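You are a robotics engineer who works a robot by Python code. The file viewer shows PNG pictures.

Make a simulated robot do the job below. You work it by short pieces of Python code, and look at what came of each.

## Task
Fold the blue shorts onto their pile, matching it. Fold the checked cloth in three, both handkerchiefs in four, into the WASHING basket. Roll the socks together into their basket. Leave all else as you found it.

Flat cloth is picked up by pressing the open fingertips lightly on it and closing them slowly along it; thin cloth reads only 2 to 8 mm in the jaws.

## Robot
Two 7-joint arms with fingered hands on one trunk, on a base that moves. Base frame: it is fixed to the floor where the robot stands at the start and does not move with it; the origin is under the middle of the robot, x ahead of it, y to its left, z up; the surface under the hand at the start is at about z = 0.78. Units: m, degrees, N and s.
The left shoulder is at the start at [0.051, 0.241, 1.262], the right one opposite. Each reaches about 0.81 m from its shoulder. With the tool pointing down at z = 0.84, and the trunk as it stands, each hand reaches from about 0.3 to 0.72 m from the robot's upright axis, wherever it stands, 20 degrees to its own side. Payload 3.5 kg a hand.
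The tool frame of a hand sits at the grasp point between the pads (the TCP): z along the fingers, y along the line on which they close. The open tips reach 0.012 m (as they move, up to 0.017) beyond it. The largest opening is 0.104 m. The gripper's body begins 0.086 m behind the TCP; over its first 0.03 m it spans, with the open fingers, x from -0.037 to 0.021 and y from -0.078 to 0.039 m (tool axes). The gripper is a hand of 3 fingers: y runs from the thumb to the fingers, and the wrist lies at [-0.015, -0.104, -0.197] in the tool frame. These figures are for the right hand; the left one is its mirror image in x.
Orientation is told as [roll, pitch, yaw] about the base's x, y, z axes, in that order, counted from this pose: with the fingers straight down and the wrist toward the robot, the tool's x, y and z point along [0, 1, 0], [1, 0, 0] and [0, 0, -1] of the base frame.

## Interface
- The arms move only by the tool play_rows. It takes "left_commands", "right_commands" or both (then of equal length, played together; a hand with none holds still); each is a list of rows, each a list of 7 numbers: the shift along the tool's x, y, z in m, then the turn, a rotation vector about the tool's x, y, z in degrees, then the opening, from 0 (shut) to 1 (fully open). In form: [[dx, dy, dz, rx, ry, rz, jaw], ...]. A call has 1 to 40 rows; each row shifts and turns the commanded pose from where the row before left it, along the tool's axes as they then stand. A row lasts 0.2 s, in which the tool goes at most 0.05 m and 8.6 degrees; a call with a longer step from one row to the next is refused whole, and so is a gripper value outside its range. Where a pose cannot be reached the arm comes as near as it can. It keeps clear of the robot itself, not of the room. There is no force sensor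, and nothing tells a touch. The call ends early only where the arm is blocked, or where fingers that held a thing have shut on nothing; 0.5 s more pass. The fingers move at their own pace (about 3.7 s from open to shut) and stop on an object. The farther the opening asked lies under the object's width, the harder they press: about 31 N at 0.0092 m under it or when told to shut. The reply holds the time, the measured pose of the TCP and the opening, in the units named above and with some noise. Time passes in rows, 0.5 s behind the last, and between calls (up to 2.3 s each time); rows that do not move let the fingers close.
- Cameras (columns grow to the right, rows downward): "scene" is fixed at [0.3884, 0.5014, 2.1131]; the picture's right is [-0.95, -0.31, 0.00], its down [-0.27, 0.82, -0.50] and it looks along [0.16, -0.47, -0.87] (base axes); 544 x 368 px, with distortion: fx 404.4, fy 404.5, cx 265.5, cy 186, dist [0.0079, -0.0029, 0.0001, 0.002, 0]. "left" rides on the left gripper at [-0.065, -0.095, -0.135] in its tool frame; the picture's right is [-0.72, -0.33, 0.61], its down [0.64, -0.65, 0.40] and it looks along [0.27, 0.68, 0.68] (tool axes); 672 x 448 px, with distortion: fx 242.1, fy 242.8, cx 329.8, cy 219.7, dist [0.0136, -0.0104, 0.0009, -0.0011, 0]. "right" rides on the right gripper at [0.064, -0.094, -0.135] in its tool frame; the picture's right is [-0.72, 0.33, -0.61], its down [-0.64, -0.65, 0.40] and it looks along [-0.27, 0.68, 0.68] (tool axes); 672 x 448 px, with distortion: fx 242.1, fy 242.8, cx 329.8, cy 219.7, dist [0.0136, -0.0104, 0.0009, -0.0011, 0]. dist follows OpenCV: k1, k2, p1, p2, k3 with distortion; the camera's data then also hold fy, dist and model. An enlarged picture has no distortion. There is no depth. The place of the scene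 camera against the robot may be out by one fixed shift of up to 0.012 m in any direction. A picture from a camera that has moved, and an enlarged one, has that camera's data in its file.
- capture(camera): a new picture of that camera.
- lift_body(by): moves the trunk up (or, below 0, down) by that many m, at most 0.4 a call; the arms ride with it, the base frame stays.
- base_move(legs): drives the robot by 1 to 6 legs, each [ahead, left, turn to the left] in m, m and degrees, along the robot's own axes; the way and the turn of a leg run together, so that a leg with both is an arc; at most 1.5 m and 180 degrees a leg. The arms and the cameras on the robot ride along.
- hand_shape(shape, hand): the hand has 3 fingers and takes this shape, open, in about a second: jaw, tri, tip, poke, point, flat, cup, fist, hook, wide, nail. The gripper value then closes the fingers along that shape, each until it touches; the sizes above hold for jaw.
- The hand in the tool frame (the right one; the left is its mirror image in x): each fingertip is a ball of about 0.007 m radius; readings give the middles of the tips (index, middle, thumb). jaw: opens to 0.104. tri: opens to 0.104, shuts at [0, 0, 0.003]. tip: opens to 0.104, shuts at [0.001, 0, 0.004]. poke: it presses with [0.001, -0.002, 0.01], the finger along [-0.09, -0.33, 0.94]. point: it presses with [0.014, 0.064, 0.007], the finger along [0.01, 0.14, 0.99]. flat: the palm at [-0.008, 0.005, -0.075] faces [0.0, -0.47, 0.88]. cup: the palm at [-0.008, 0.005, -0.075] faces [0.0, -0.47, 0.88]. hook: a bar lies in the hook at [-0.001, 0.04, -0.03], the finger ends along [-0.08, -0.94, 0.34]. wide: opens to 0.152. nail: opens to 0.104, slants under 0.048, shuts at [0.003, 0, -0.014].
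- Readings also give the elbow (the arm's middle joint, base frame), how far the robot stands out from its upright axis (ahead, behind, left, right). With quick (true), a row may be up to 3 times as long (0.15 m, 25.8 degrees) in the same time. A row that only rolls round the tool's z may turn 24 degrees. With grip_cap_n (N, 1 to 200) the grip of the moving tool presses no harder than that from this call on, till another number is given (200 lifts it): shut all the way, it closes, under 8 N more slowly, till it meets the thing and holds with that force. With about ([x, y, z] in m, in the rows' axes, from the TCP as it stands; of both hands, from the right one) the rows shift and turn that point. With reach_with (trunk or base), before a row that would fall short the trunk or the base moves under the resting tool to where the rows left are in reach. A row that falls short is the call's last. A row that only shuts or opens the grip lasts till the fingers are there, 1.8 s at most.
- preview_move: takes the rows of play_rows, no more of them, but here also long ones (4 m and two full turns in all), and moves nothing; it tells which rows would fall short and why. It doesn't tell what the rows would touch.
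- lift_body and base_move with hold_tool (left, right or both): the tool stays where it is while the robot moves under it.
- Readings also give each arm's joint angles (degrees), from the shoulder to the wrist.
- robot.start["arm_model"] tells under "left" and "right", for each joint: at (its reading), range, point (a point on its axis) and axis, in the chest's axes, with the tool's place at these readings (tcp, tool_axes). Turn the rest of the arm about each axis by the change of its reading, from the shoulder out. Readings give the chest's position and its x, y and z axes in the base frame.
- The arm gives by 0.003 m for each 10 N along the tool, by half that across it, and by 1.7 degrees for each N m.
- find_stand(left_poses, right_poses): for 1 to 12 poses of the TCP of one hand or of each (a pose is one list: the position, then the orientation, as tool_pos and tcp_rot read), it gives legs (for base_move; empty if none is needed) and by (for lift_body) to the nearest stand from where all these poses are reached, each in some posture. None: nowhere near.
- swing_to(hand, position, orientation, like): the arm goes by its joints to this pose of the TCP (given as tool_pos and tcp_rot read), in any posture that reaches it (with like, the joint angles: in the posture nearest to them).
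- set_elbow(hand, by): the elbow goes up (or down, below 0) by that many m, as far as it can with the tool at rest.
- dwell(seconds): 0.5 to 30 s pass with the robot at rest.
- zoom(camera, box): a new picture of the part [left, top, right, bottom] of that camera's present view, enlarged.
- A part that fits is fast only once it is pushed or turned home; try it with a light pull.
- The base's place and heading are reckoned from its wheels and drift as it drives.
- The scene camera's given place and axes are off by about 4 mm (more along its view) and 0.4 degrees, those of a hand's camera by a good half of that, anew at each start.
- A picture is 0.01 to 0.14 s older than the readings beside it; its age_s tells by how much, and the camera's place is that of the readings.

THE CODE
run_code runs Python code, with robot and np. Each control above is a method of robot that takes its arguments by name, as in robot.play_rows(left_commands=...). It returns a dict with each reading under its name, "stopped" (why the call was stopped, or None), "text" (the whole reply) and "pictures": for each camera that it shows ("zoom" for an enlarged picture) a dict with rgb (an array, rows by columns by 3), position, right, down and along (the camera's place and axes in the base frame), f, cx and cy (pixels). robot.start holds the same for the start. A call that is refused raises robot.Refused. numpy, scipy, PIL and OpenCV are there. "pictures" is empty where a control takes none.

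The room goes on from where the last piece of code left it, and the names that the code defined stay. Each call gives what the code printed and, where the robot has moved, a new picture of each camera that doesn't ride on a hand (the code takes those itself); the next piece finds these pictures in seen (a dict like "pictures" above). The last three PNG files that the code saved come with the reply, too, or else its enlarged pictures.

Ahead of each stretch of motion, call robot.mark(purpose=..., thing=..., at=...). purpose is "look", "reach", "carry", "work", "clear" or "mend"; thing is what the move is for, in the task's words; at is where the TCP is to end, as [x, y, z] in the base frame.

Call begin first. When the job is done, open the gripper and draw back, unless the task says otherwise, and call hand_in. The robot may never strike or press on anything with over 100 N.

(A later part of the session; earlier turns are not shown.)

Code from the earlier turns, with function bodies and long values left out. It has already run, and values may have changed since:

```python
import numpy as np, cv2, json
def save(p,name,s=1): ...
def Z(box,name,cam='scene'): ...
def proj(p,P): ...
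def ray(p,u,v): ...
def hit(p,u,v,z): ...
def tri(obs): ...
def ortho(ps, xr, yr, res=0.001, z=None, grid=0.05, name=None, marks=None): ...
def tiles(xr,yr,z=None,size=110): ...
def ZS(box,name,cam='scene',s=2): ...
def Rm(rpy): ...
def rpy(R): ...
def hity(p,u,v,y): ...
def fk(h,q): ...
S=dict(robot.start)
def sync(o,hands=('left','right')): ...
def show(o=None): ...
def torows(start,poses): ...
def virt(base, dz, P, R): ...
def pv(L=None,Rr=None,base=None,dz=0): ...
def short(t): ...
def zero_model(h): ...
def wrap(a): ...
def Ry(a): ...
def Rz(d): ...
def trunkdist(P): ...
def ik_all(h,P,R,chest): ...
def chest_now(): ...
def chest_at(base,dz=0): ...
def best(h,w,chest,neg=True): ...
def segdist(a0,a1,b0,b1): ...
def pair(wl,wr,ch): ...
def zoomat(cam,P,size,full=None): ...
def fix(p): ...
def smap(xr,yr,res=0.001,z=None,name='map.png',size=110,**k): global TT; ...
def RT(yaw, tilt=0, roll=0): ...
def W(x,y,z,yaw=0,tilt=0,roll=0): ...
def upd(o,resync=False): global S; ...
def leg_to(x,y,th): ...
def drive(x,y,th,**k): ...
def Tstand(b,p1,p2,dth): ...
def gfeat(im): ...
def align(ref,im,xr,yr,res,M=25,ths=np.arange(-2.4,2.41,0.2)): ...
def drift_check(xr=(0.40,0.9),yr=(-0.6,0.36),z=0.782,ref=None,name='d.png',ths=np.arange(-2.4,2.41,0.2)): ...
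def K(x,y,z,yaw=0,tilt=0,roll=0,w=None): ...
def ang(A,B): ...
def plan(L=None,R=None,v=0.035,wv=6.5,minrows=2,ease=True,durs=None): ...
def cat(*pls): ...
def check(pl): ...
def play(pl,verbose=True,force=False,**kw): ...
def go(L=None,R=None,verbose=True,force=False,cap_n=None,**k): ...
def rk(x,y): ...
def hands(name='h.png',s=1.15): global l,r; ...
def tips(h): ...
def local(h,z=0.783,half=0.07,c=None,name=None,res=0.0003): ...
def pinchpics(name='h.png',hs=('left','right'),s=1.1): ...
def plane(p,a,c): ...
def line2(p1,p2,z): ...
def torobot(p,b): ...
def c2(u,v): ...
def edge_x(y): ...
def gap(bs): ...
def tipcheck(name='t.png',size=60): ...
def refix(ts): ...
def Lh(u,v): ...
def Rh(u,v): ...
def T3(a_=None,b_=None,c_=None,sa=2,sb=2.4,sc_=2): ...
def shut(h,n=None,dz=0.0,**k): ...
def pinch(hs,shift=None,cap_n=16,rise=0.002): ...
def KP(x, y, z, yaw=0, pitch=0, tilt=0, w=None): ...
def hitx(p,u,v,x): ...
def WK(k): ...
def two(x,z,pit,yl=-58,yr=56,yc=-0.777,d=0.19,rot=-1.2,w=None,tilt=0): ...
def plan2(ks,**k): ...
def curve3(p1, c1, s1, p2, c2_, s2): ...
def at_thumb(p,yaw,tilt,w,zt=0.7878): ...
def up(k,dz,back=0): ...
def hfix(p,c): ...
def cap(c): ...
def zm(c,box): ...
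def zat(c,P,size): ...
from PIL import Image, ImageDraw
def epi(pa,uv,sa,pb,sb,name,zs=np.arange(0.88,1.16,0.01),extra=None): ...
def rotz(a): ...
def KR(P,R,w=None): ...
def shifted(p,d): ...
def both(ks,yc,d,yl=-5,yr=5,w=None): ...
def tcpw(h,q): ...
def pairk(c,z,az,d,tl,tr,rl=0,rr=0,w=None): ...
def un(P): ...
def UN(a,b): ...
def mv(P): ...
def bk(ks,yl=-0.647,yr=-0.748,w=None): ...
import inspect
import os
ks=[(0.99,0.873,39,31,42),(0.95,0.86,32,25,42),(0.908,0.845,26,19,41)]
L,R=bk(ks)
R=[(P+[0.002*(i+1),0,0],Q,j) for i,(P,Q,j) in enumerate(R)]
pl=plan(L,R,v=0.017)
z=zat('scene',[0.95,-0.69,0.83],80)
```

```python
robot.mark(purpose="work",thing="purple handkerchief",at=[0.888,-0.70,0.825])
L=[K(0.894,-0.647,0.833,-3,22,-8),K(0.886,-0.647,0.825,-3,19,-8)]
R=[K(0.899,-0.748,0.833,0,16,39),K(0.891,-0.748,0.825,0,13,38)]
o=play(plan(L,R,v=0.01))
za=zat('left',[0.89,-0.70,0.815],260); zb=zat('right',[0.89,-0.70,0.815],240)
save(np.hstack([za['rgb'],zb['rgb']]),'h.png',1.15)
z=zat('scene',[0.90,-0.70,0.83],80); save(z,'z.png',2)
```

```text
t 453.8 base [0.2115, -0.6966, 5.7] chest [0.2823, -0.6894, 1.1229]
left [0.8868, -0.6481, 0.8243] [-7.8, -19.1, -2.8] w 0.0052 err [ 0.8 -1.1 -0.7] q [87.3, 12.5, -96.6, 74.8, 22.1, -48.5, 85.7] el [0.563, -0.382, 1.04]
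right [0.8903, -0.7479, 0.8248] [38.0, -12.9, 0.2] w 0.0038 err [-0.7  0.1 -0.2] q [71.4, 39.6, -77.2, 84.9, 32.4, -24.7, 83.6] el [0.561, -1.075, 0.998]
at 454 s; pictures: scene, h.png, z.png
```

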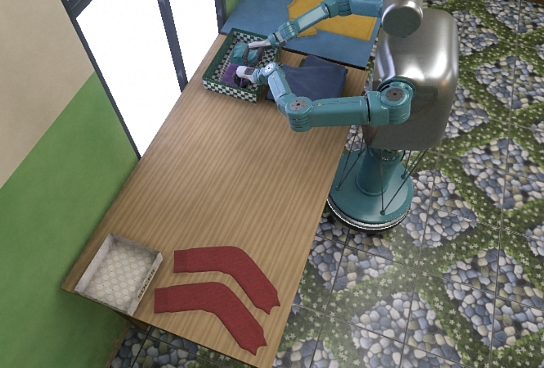

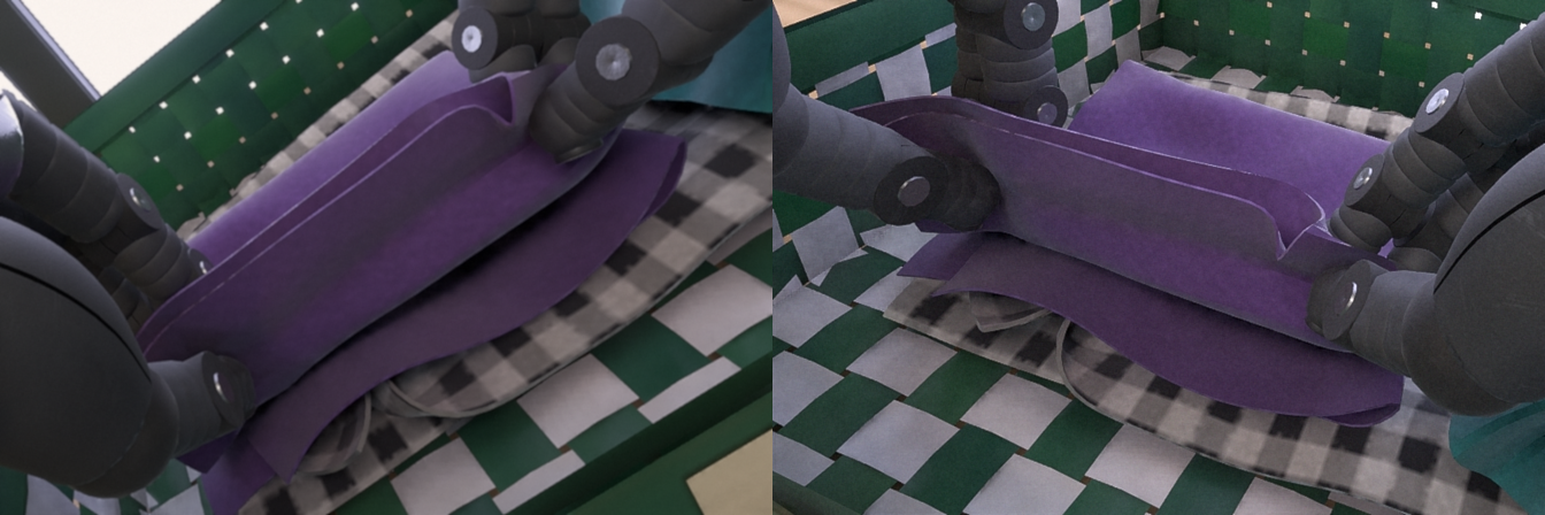

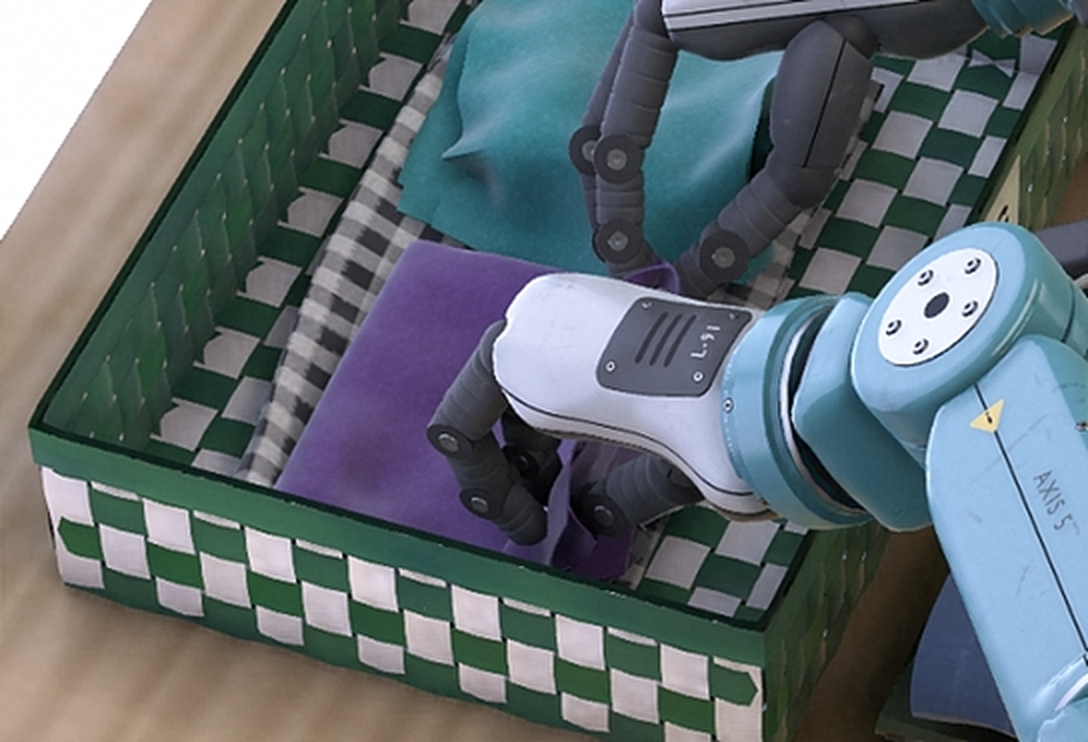

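```python
robot.mark(purpose="clear",thing="purple handkerchief",at=[0.876,-0.70,0.828])
L=[K(0.876,-0.647,0.827,-3,9,-8,w=0.03)]
R=[K(0.881,-0.750,0.827,0,4,34,w=0.03)]
o=play(plan(L,R,v=0.01))
za=zat('left',[0.89,-0.70,0.815],260); zb=zat('right',[0.89,-0.70,0.815],240)
save(np.hstack([za['rgb'],zb['rgb']]),'h.png',1.15)
z=zat('scene',[0.90,-0.70,0.83],80); save(z,'z.png',2)
```

```text
t 456.1 base [0.2115, -0.6966, 5.7] chest [0.2824, -0.6893, 1.1228]
left [0.8767, -0.6472, 0.8272] [-7.9, -9.1, -3.0] w 0.029 err [ 0.7 -0.2  0.2] q [91.7, 11.0, -97.5, 71.3, 41.5, -49.3, 75.0] el [0.57, -0.389, 1.062]
right [0.8812, -0.7499, 0.8274] [34.1, -4.0, 0.1] w 0.0273 err [0.2 0.1 0.4] q [79.2, 39.2, -82.9, 85.0, 48.4, -33.1, 77.2] el [0.575, -1.071, 1.025]
at 456 s; pictures: scene, h.png, z.png
```

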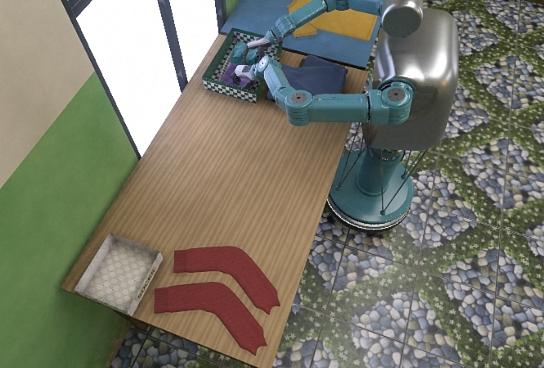

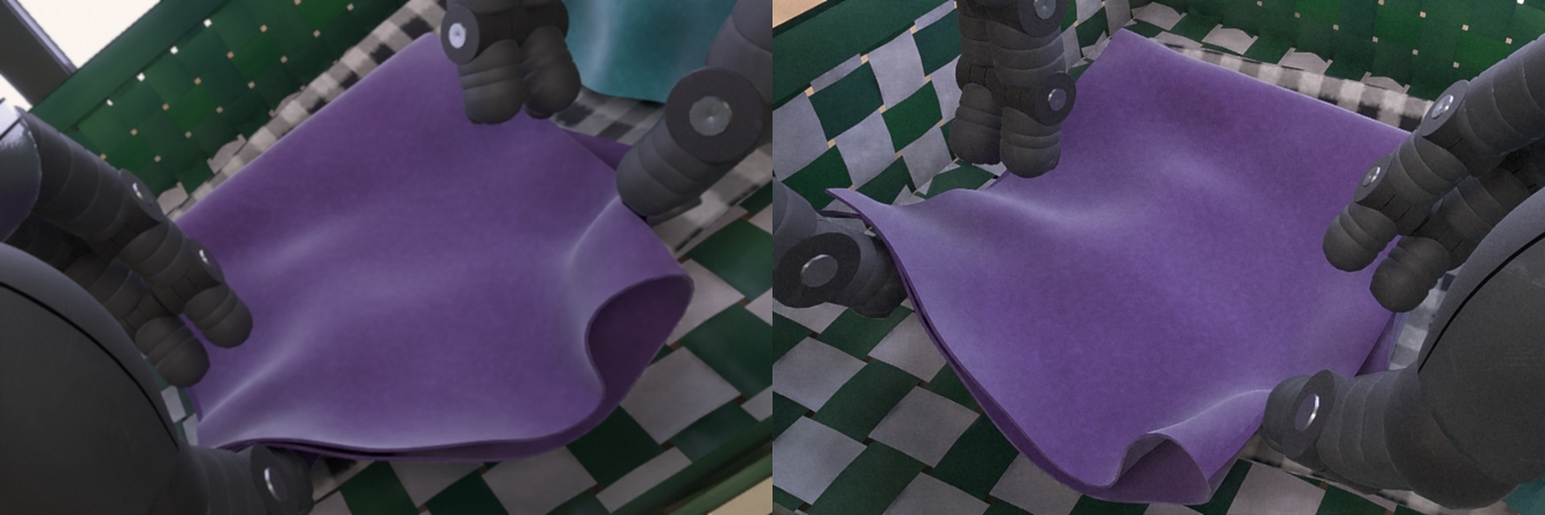

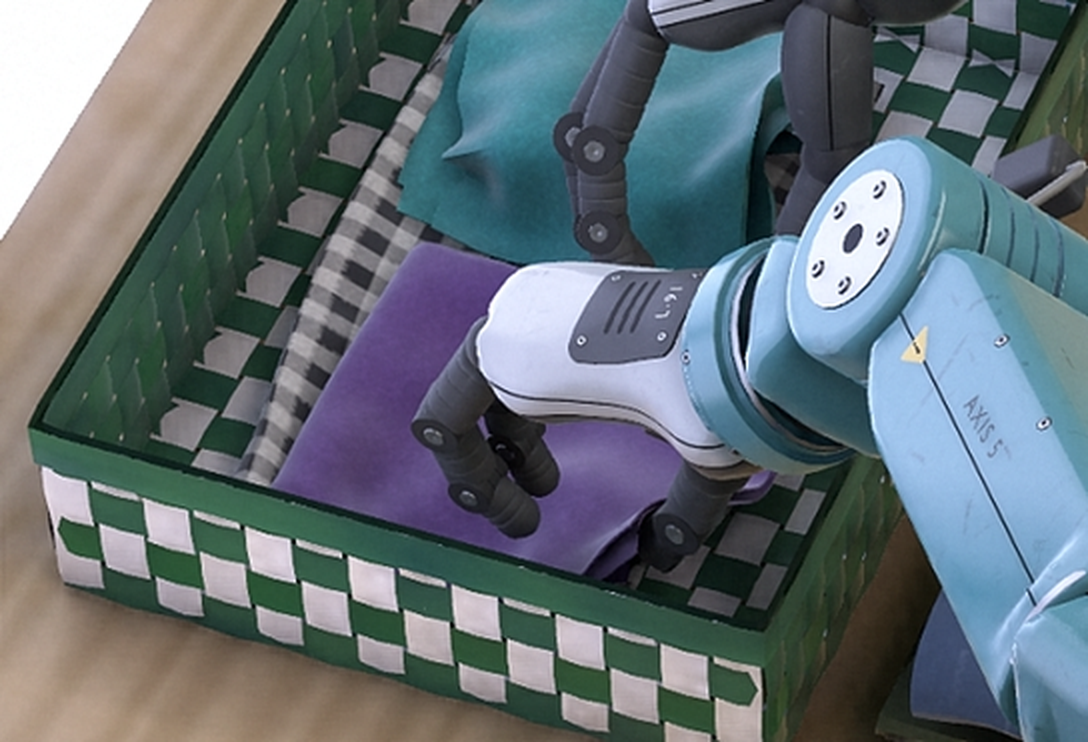

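```python
robot.mark(purpose="clear",thing="purple handkerchief",at=[0.87,-0.70,0.88])
L=[K(0.866,-0.647,0.829,-3,-2,-8,w=0.04),K(0.864,-0.640,0.85,-3,-2,-8,w=0.04),K(0.87,-0.625,0.89,-3,5,-8,w=0.04)]
R=[K(0.882,-0.764,0.836,0,2,30,w=0.03),K(0.885,-0.785,0.86,0,2,22,w=0.03),K(0.887,-0.81,0.885,0,5,12,w=0.03)]
pl=plan(L,R,v=[0.008,0.014,0.025]); print(check(pl))
o=play(pl)
hands()
z=zat('scene',[0.92,-0.75,0.83],100); save(z,'z.png',2)
```

```text
(8, 'every row is in reach')
t 458.2 base [0.2115, -0.6966, 5.7] chest [0.2823, -0.6894, 1.123]
left [0.8708, -0.6257, 0.8904] [-7.9, -5.2, -2.9] w 0.04 err [ 0.8 -0.7  0.4] q [98.8, 15.2, -94.3, 75.7, 54.4, -55.3, 66.8] el [0.569, -0.367, 1.102]
right [0.8874, -0.8106, 0.8853] [11.9, -5.1, 0.1] w 0.0273 err [ 0.4 -0.6  0.3] q [93.8, 41.3, -88.4, 90.9, 50.5, -55.9, 70.4] el [0.586, -1.079, 1.086]
at 458 s; pictures: scene, h.png, z.png
```

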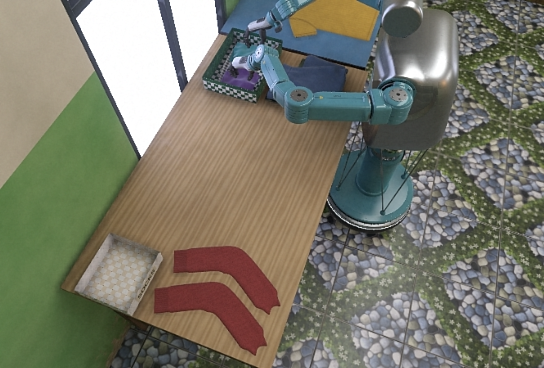

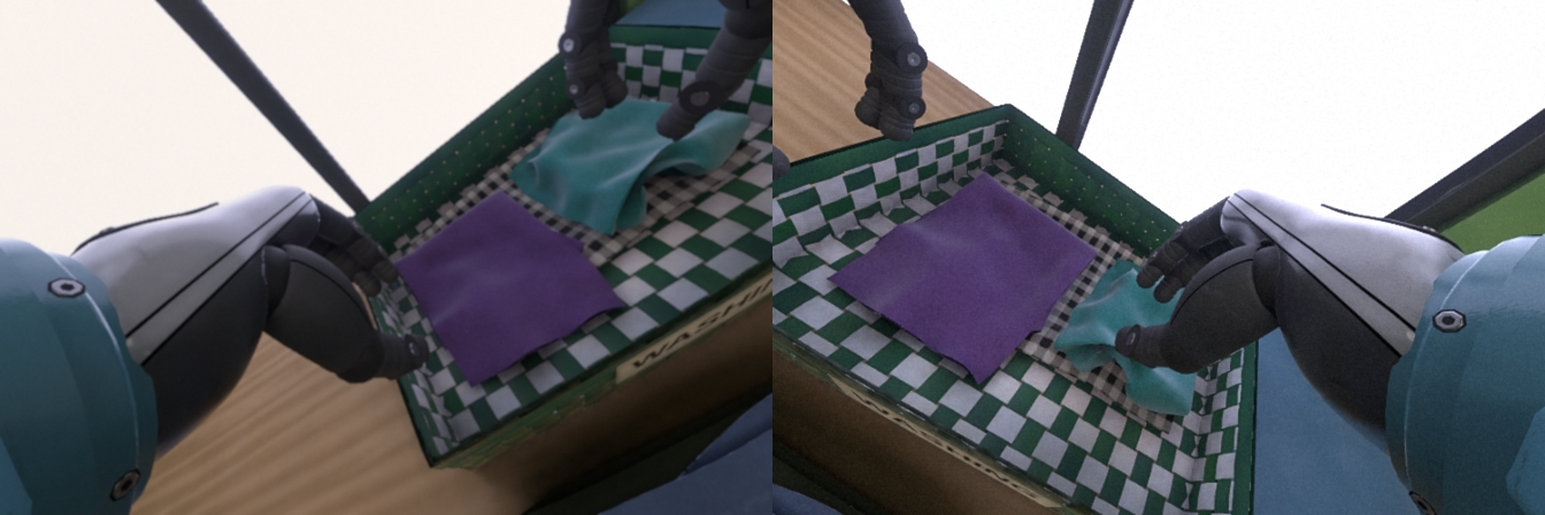

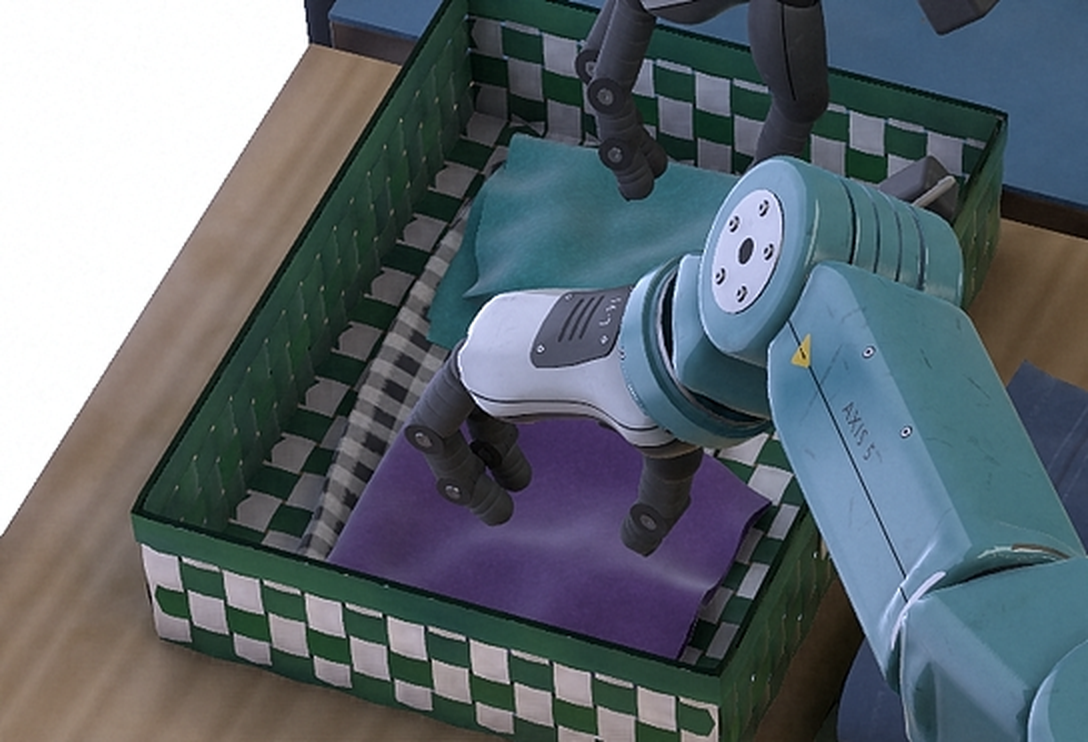

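```python
a=ortho([zat('left',[0.91,-0.76,0.80],400)],(0.80,1.03),(-0.93,-0.60),0.0005,0.805,name='a.png',grid=0.02)
b=ortho([zat('right',[0.91,-0.76,0.80],440)],(0.80,1.03),(-0.93,-0.60),0.0005,0.805,name='b.png',grid=0.02)
Image.fromarray(np.hstack([np.array(Image.open('a.png')),np.array(Image.open('b.png'))])).save('ab.png')
os.remove('a.png'); os.remove('b.png')
za=zat('left',[0.90,-0.82,0.81],200); save(za,'za.png',1.6)
zb=zat('right',[0.90,-0.82,0.81],200); save(zb,'zb.png',1.6)
```

```text
at 458 s; pictures: ab.png, za.png, zb.png
```

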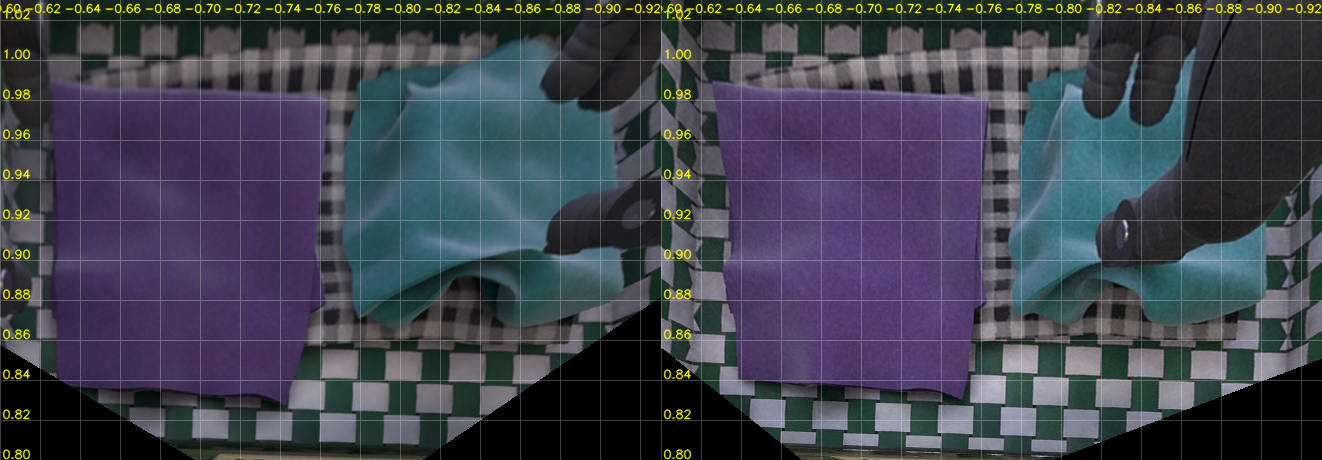

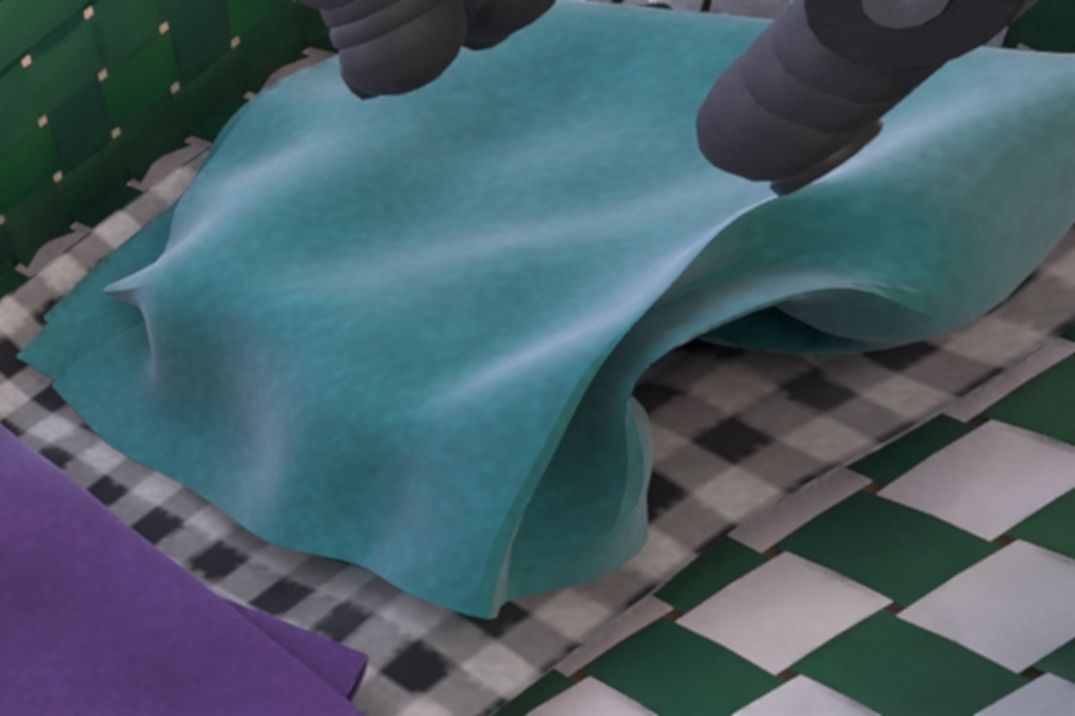

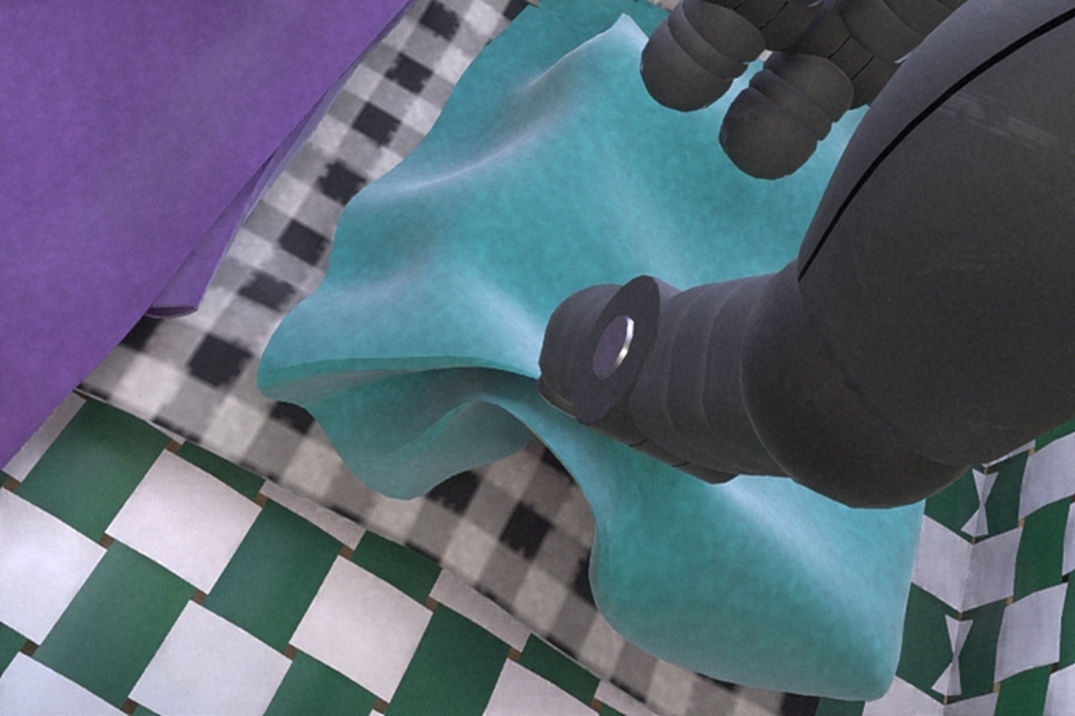

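```python
print('corner',T3((490,615),(258,385),sa=1.6,sb=1.6))
print('curl',T3((107,290),(625,15),sa=1.6,sb=1.6))
print('low1',T3((645,545),(410,497),sa=1.6,sb=1.6))
print('om',T3((635,395),(490,402),sa=1.6,sb=1.6))
zc=zat('scene',[0.90,-0.83,0.81],50); save(zc,'zc.png',2)
```

```text
corner (array([ 0.8712, -0.778 ,  0.808 ]), array([0.7, 0.7]))
curl (array([ 0.9881, -0.8033,  0.8046]), array([0.1, 0.1]))
low1 (array([ 0.8745, -0.8108,  0.7913]), array([1.1, 1.1]))
om (array([ 0.8782, -0.8097,  0.8269]), array([1.3, 1.3]))
(p1, c1, s1, p2, c2_, s2)
at 458 s; pictures: zc.png
```

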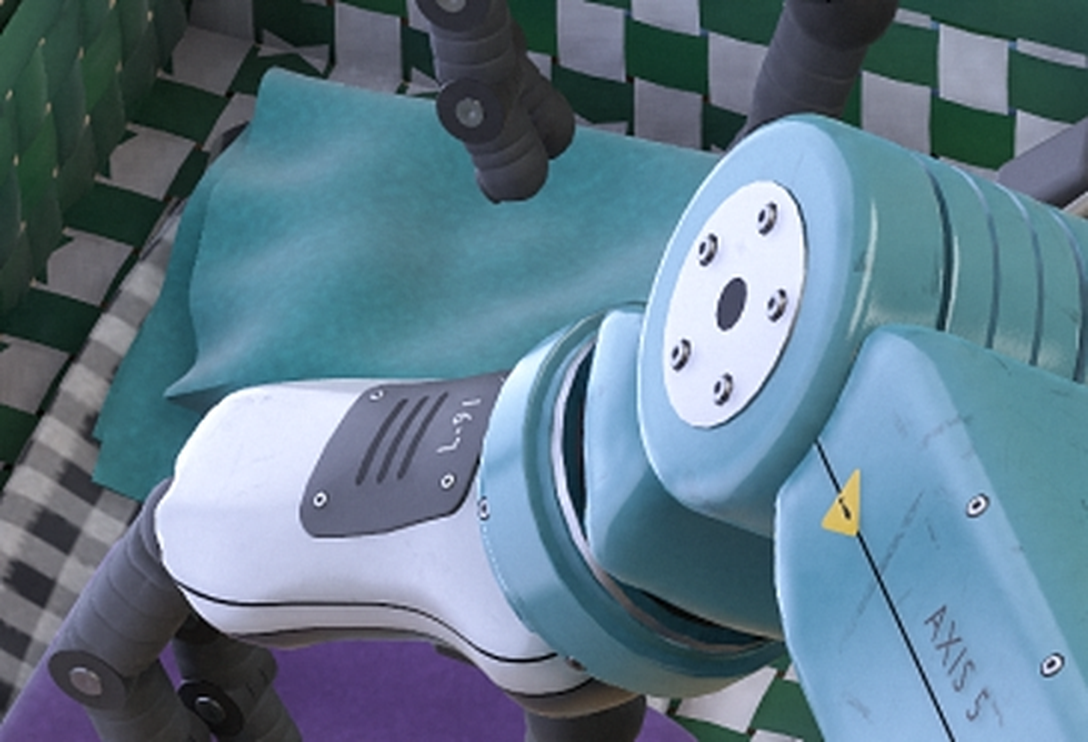

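```python
print(curve3(zb,[(300,368),(380,360),(460,360),(535,375)],1.6,za,[(490,615),(505,520),(545,430),(600,350),(660,290),(720,225),(775,195),(900,150),(1000,100)],1.6))
print(curve3(zb,[(490,402),(540,440),(590,500),(595,590),(640,645)],1.6,za,[(635,395),(660,355),(720,320),(800,290),(880,290),(920,310),(900,340)],1.6))
print(curve3(zb,[(735,478),(800,495),(870,520)],1.6,za,[(720,225),(775,195),(900,150),(1000,100),(1070,70)],1.6))
```

```text
[[ 0.8279 -0.778   0.9168  0.0076]
 [ 0.839  -0.7846  0.9025  0.0406]
 [ 0.8506 -0.7935  0.8881  0.0144]
 [ 0.8637 -0.8056  0.8699  0.0014]]
[[ 0.8728 -0.8075  0.8394  0.4196]
 [ 0.8752 -0.8182  0.8333  0.007 ]
 [ 0.8705 -0.8287  0.8343  0.0015]
 [ 0.8619 -0.8362  0.8283  0.0261]
 [ 0.8728 -0.8574  0.7968  1.7127]]
[[ 0.8912 -0.854   0.8248  0.0026]
 [ 0.9152 -0.8829  0.7897  0.0083]
 [ 0.9501 -0.9282  0.7369  0.0068]]
at 458 s; pictures: none, as the robot has not moved
```

```python
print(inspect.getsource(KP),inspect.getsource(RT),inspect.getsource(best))
print(S['left_fingertips'],S['right_fingertips'])
for yaw in (90,75,60):
  for pit in (0,10,20):
    k=KP(0.885,-0.835,0.81,yaw,pit,0,0.075); b=best('right',WK(k),chest_now()); print('R',yaw,pit,k[1][:,2].round(2),np.round(b[0],1),np.round(b[1],0) if len(b)>1 else '')
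for yaw in (-90,-75,-60):
  for pit in (15,25,35):
    print('L',yaw,pit,[np.round(best('left',WK(KP(x,-0.695,0.812,yaw,pit,0,0.075)),chest_now())[0],1) for x in (0.945,0.98)])
```

```text
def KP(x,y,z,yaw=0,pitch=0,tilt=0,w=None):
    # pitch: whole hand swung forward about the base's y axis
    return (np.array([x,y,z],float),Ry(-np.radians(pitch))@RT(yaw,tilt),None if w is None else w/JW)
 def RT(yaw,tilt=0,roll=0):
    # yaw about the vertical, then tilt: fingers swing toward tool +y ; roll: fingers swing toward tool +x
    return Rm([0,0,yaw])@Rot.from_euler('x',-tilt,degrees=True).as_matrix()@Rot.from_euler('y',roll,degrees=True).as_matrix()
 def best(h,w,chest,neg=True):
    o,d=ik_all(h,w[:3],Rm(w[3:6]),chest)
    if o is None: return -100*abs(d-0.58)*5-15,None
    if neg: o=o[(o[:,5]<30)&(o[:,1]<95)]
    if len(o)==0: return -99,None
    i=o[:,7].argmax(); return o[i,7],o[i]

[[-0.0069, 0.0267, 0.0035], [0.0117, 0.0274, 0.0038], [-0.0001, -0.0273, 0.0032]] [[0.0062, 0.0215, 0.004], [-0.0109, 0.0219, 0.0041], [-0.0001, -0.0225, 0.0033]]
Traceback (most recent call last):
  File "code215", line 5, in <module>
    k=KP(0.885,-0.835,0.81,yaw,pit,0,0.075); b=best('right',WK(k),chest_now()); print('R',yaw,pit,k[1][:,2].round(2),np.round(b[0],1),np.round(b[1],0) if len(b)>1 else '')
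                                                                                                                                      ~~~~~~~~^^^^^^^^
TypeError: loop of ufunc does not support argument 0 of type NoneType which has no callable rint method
at 458 s; pictures: none, as the robot has not moved
```

```python
def bb(h,k,ch=None):
    b=best(h,WK(k),chest_now() if ch is None else ch); return (round(float(b[0]),1), None if b[1] is None else np.round(b[1][:7]).astype(int).tolist())
for yaw in (90,75,60):
  for pit in (0,10,20,30):
    k=KP(0.885,-0.835,0.81,yaw,pit,0,0.075); print('R',yaw,pit,k[1][:,2].round(2),bb('right',k))
for yaw in (-90,-75,-60):
  for pit in (15,25,35,45):
    print('L',yaw,pit,[bb('left',KP(x,-0.695,0.812,yaw,pit,0,0.075)) for x in (0.945,0.98)])
for yaw in (90,75,60):
  for pit in (25,35,45):
    print('Rp',yaw,pit,[bb('right',KP(x,-0.695,0.812,yaw,pit,0,0.075)) for x in (0.945,0.98)])
```

```text
R 90 0 [ 0.  0. -1.] (-17.6, None)
R 90 10 [ 0.17  0.   -0.98] (34.1, [93, 30, -97, 49, 127, -56, -84])
R 90 20 [ 0.34  0.   -0.94] (50.2, [88, 38, -90, 65, 113, -46, -78])
R 90 30 [ 0.5   0.   -0.87] (61.4, [83, 43, -85, 76, 100, -36, -73])
R 75 0 [ 0.  0. -1.] (29.8, [95, 28, -104, 45, 133, -55, -69])
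R 75 10 [ 0.17  0.   -0.98] (47.4, [91, 37, -94, 62, 116, -44, -61])
R 75 20 [ 0.34  0.   -0.94] (59.4, [84, 43, -85, 74, 99, -36, -55])
R 75 30 [ 0.5   0.   -0.87] (60.9, [80, 47, -85, 83, 85, -26, -48])
R 60 0 [ 0.  0. -1.] (44.6, [95, 34, -101, 60, 117, -44, -42])
R 60 10 [ 0.17  0.   -0.98] (57.7, [85, 41, -86, 73, 93, -39, -32])
R 60 20 [ 0.34  0.   -0.94] (61.8, [82, 45, -85, 82, 77, -29, -23])
R 60 30 [ 0.5   0.   -0.87] (55.2, [80, 48, -89, 89, 52, -20, -3])
L -90 15 [(-53.2, None), (-70.0, None)]
L -90 25 [(-38.1, None), (-54.8, None)]
L -90 35 [(-24.9, None), (-41.5, None)]
L -90 45 [(10.1, [75, -13, -38, 25, 63, -38, -103]), (-30.6, None)]
L -75 15 [(-41.0, None), (-57.8, None)]
L -75 25 [(-27.4, None), (-44.0, None)]
L -75 35 [(0.3, [78, -23, 23, 15, 15, -41, -101]), (-32.6, None)]
L -75 45 [(21.7, [82, -1, -90, 39, 96, -13, -70]), (-24.2, None)]
L -60 15 [(-30.2, None), (-46.8, None)]
L -60 25 [(-18.2, None), (-34.6, None)]
L -60 35 [(20.2, [83, -3, -89, 37, 80, -15, -38]), (-25.2, None)]
L -60 45 [(24.0, [80, 1, -91, 46, 21, -8, 15]), (-19.3, None)]
Rp 90 25 [(12.4, [95, 5, -117, 27, 149, -40, -94]), (-30.2, None)]
Rp 90 35 [(34.4, [96, 14, -112, 49, 127, -22, -82]), (-17.0, None)]
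Rp 90 45 [(43.5, [85, 20, -91, 60, 79, -21, -58]), (26.4, [92, 11, -109, 41, 133, -17, -98])]
Rp 75 25 [(31.3, [97, 13, -115, 46, 131, -22, -66]), (-19.5, None)]
Rp 75 35 [(42.8, [85, 20, -91, 59, 78, -21, -39]), (23.3, [93, 10, -112, 38, 137, -16, -82])]
Rp 75 45 [(45.6, [82, 23, -91, 66, 40, -15, -10]), (34.7, [91, 15, -109, 50, 87, -3, -41])]
Rp 60 25 [(41.3, [86, 18, -91, 57, 71, -24, -16]), (20.0, [95, 6, -120, 35, 140, -16, -59])]
Rp 60 35 [(44.6, [83, 22, -91, 65, 37, -20, 11]), (33.6, [93, 13, -112, 49, 60, -6, 7])]
Rp 60 45 [(46.2, [78, 23, -89, 69, 1, -20, 36]), (39.8, [85, 17, -101, 55, -8, -11, 57])]
at 458 s; pictures: none, as the robot has not moved
```

```python
robot.mark(purpose="reach",thing="teal handkerchief",at=[0.887,-0.835,0.84])
L=[K(0.835,-0.585,0.93,-5,5,-8,w=0.04),K(0.82,-0.57,0.94,-5,5,-8,w=0.04)]
R=[KP(0.887,-0.828,0.875,60,9,0,0.06),KP(0.887,-0.835,0.84,88,12,0,0.074)]
pl=plan(L,R,v=0.02); print(check(pl))
o=play(pl)
print(S['right_fingertips'], tips('right'))
za=zat('left',[0.90,-0.82,0.81],160); zb=zat('right',[0.90,-0.82,0.81],300)
save(za,'za.png',1.6); save(zb,'zb.png',1.6)
zc=zat('scene',[0.91,-0.80,0.81],70); save(zc,'zc.png',2)
```

```text
(16, 'every row is in reach')
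t 461.8 base [0.2115, -0.6966, 5.7] chest [0.282, -0.6894, 1.1237]
left [0.8204, -0.5706, 0.9401] [-8.2, -4.9, -5.0] w 0.04 err [ 0.4 -0.6  0.1] q [103.9, 30.6, -92.2, 95.7, 58.5, -60.1, 66.3] el [0.537, -0.292, 1.129]
right [0.8867, -0.8356, 0.8404] [-11.8, -0.4, 88.4] w 0.0751 err [-0.3 -0.6  0.4] q [87.5, 33.5, -78.5, 55.9, 109.5, -60.9, -74.3] el [0.599, -1.043, 1.06]
[[0.0057, 0.0433, 0.0044], [-0.011, 0.0441, 0.0042], [0.0002, -0.0444, 0.0033]] [[ 0.8832 -0.7921  0.8352]
 [ 0.8996 -0.7918  0.8388]
 [ 0.8859 -0.88    0.8368]]
at 462 s; pictures: scene, za.png, zb.png, zc.png
```

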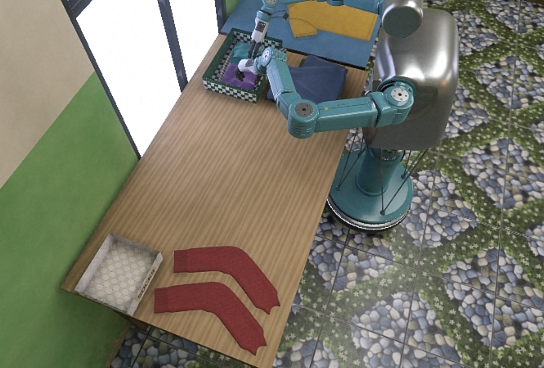

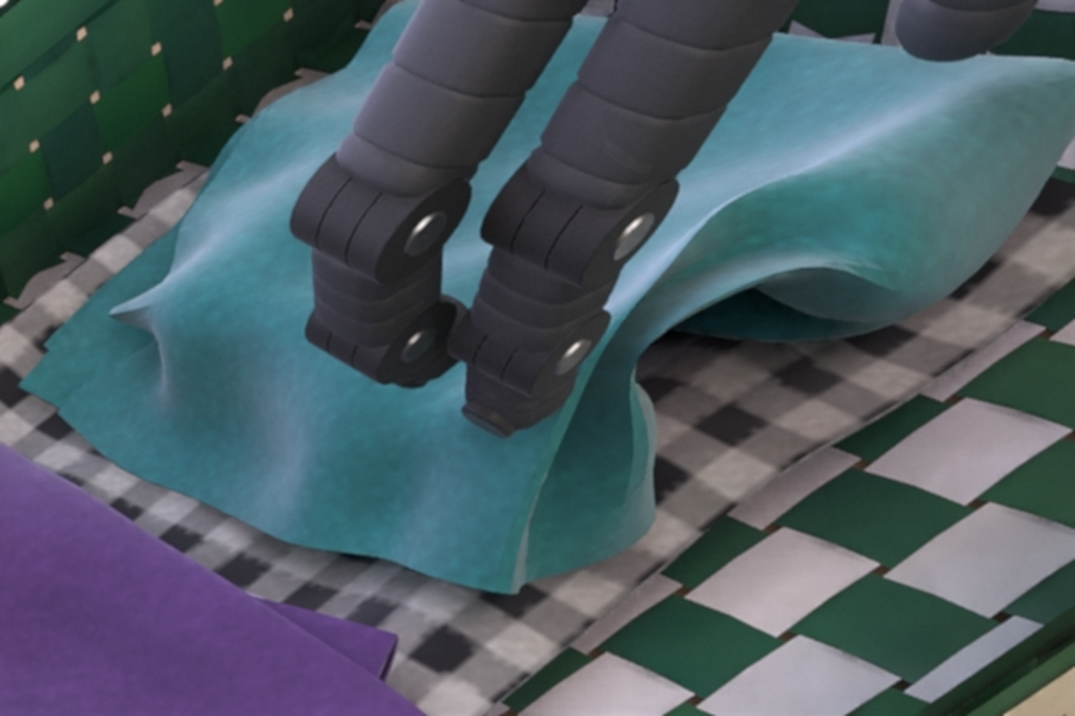

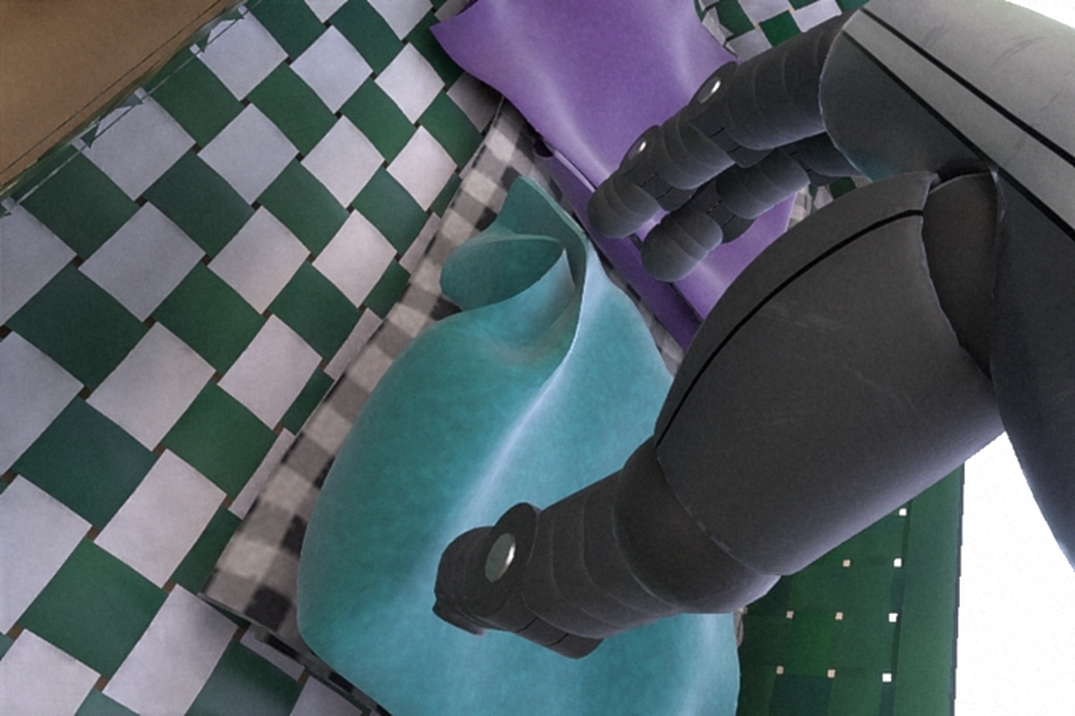

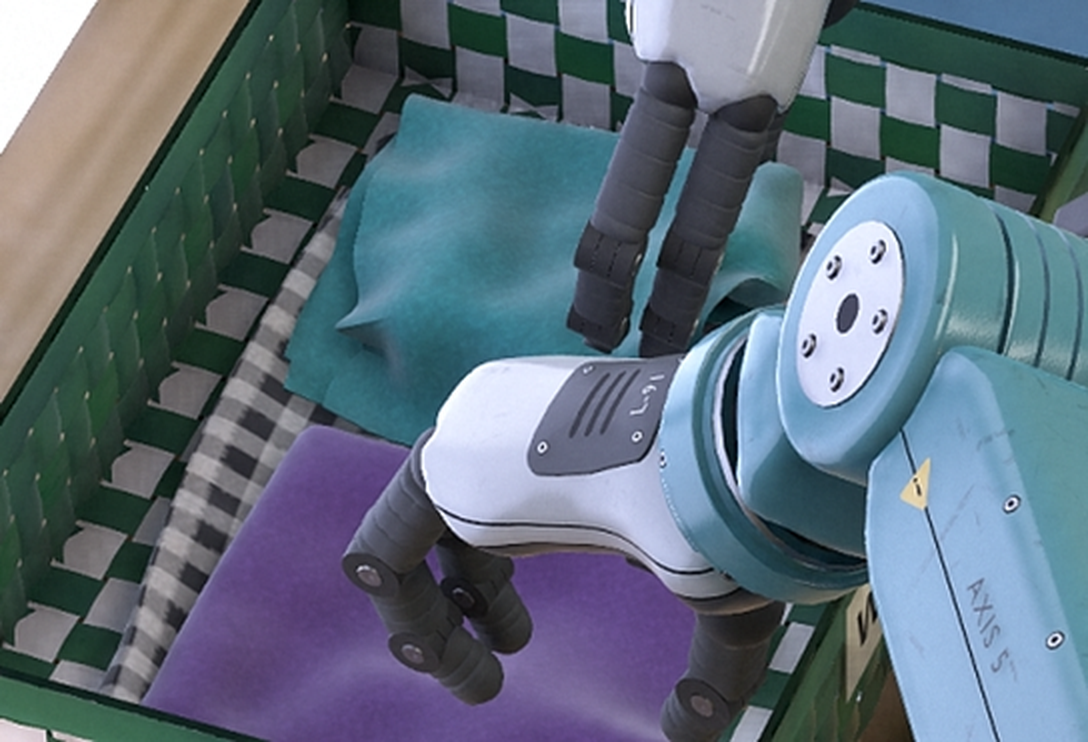

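```python
robot.mark(purpose="work",thing="teal handkerchief",at=[0.885,-0.834,0.807])
R=[KP(0.885,-0.834,0.807,88,12,0,0.074),KP(0.885,-0.834,0.807,88,12,0,0.102)]
o=play(plan(None,R,v=0.012,durs=[3,6]))
print(S['right_fingertips'], tips('right'))
za=zat('left',[0.90,-0.82,0.81],160); zb=zat('right',[0.90,-0.82,0.81],300)
save(za,'za.png',1.6); save(zb,'zb.png',1.6)
zc=zat('scene',[0.91,-0.80,0.81],70); save(zc,'zc.png',2)
```

```text
t 468.9 base [0.2115, -0.6966, 5.7] chest [0.2825, -0.6893, 1.1223]
left [0.8204, -0.5708, 0.9399] [-8.2, -4.9, -5.0] w 0.04 err [ 0.4 -0.8 -0.1] q [104.1, 30.6, -92.2, 95.8, 58.6, -60.3, 66.2] el [0.538, -0.292, 1.128]
right [0.8851, -0.8348, 0.8076] [-11.8, -0.4, 88.3] w 0.0974 err [ 0.1 -0.8  0.6] q [85.6, 32.6, -81.3, 54.0, 111.7, -57.4, -77.2] el [0.598, -1.039, 1.047]
[[0.0059, 0.058, 0.003], [-0.0113, 0.058, 0.0037], [-0.0001, -0.0595, 0.0018]] [[ 0.8817 -0.7766  0.8039]
 [ 0.8986 -0.7772  0.8067]
 [ 0.8838 -0.8943  0.8054]]
at 469 s; pictures: scene, za.png, zb.png, zc.png
```

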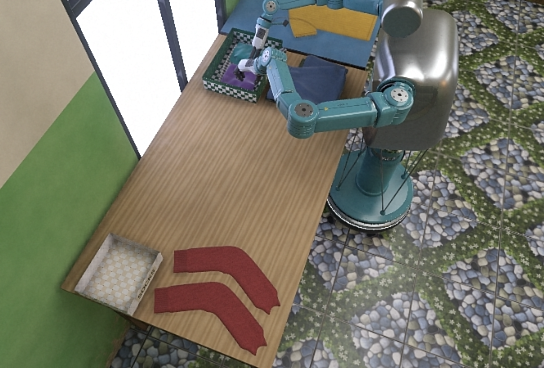

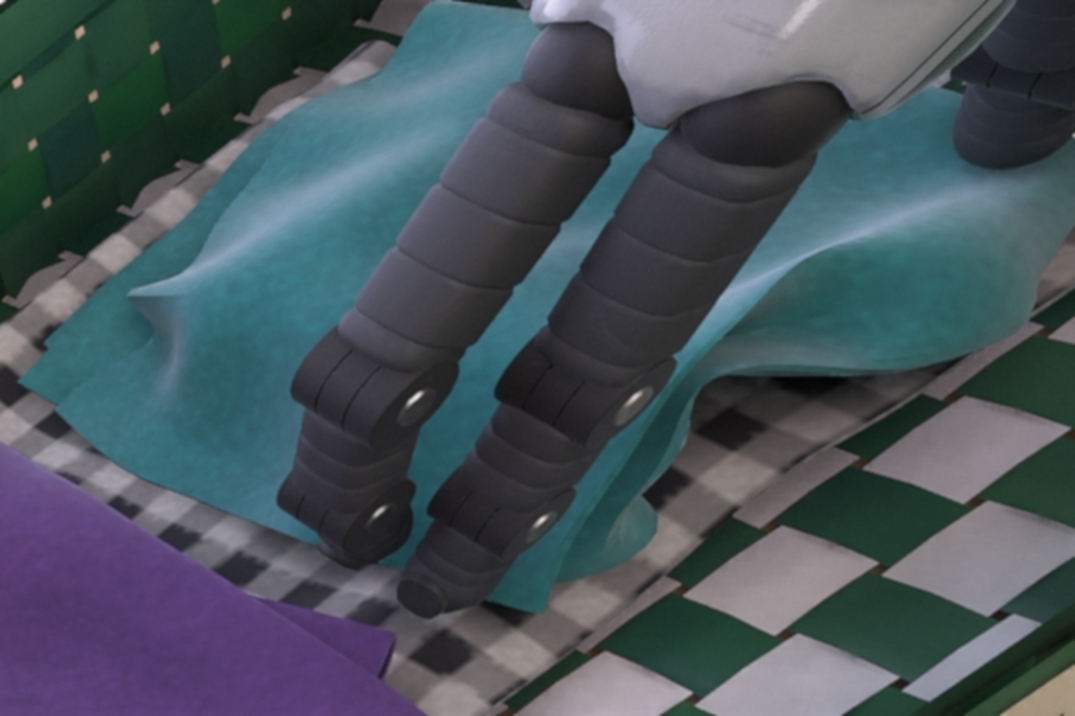

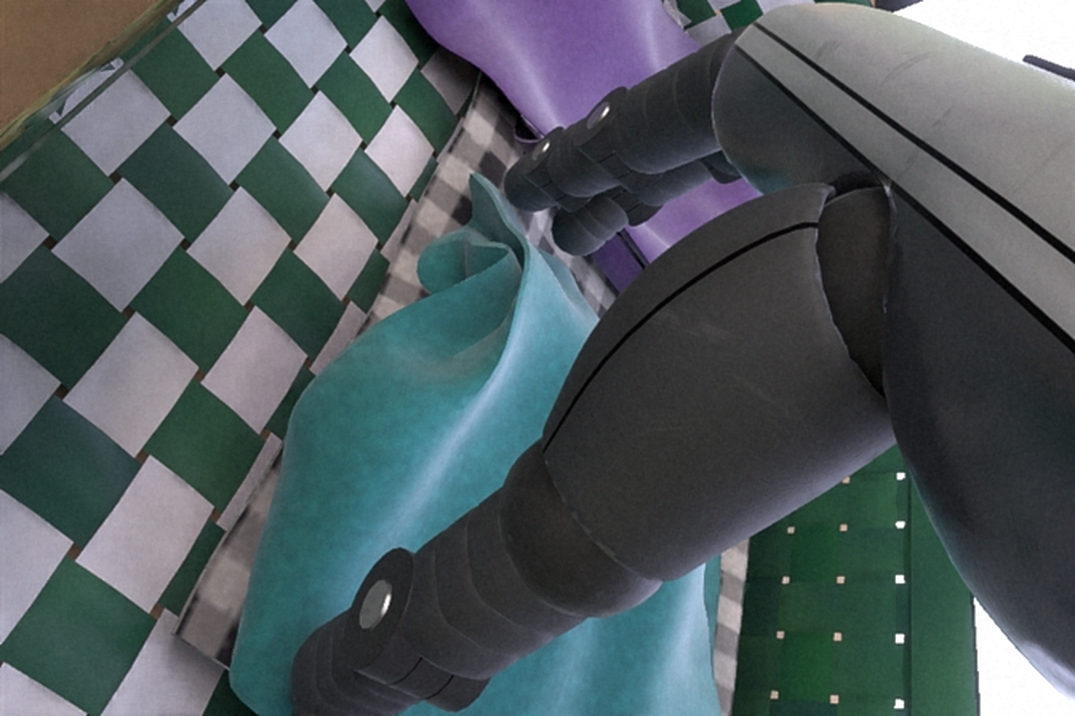

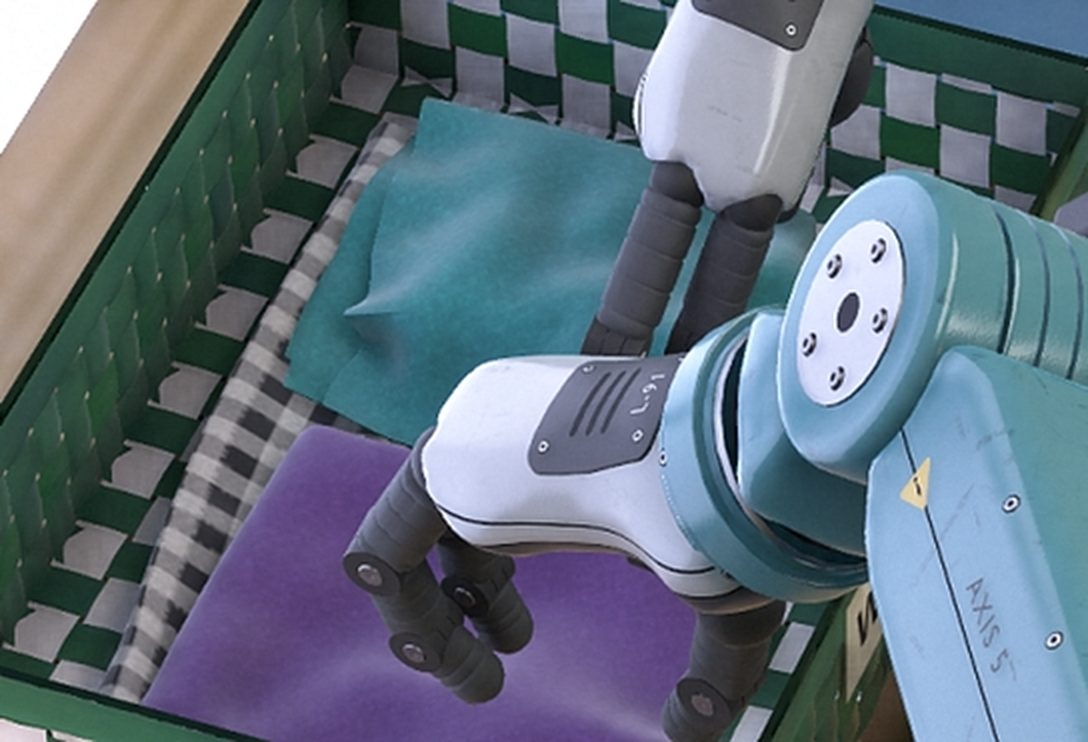

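```python
m=smap((0.84,1.04),(-0.94,-0.72),0.0004,0.80,'m.png',size=70,grid=0.02)
from scipy.optimize import brentq
TIP=lambda w:np.array([[0.0058,w/2+0.0065,0.0043],[-0.011,w/2+0.007,0.0042],[0,-w/2-0.0072,0.0033]])
def level(x,y,zc,yaw,pit,w):
    f=lambda t:(lambda T:T[0,2]-T[2,2])(TIP(w)@KP(0,0,0,yaw,pit,t)[1].T)
    t=brentq(f,-25,25); k=KP(x,y,0,yaw,pit,t,w); T=TIP(w)@k[1].T
    return KP(x,y,zc-T[0,2],yaw,pit,t,w)
for (x,y,yaw,pit) in [(0.935,-0.845,85,20),(0.957,-0.845,85,25),(0.942,-0.695,80,35),(0.977,-0.695,80,38)]:
    k=level(x,y,0.802,yaw,pit,0.065); print(k[0].round(4),bb('right',k),(k[0]+TIP(0.065)@k[1].T).round(3).tolist())
```

```text
[ 0.935  -0.845   0.8066] (27.1, [92, 28, -100, 42, 134, -47, -93]) [[0.934, -0.806, 0.802], [0.95, -0.807, 0.808], [0.933, -0.885, 0.802]]
[ 0.957  -0.845   0.8067] (21.4, [92, 25, -103, 36, 141, -44, -101]) [[0.957, -0.806, 0.802], [0.972, -0.807, 0.809], [0.955, -0.885, 0.802]]
[ 0.942  -0.695   0.8068] (41.0, [86, 18, -91, 57, 78, -26, -43]) [[0.947, -0.656, 0.802], [0.96, -0.658, 0.812], [0.937, -0.734, 0.802]]
[ 0.977  -0.695   0.8068] (25.8, [96, 8, -121, 41, 135, -14, -77]) [[0.982, -0.656, 0.802], [0.995, -0.658, 0.812], [0.972, -0.734, 0.802]]
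at 469 s; pictures: m.png
```

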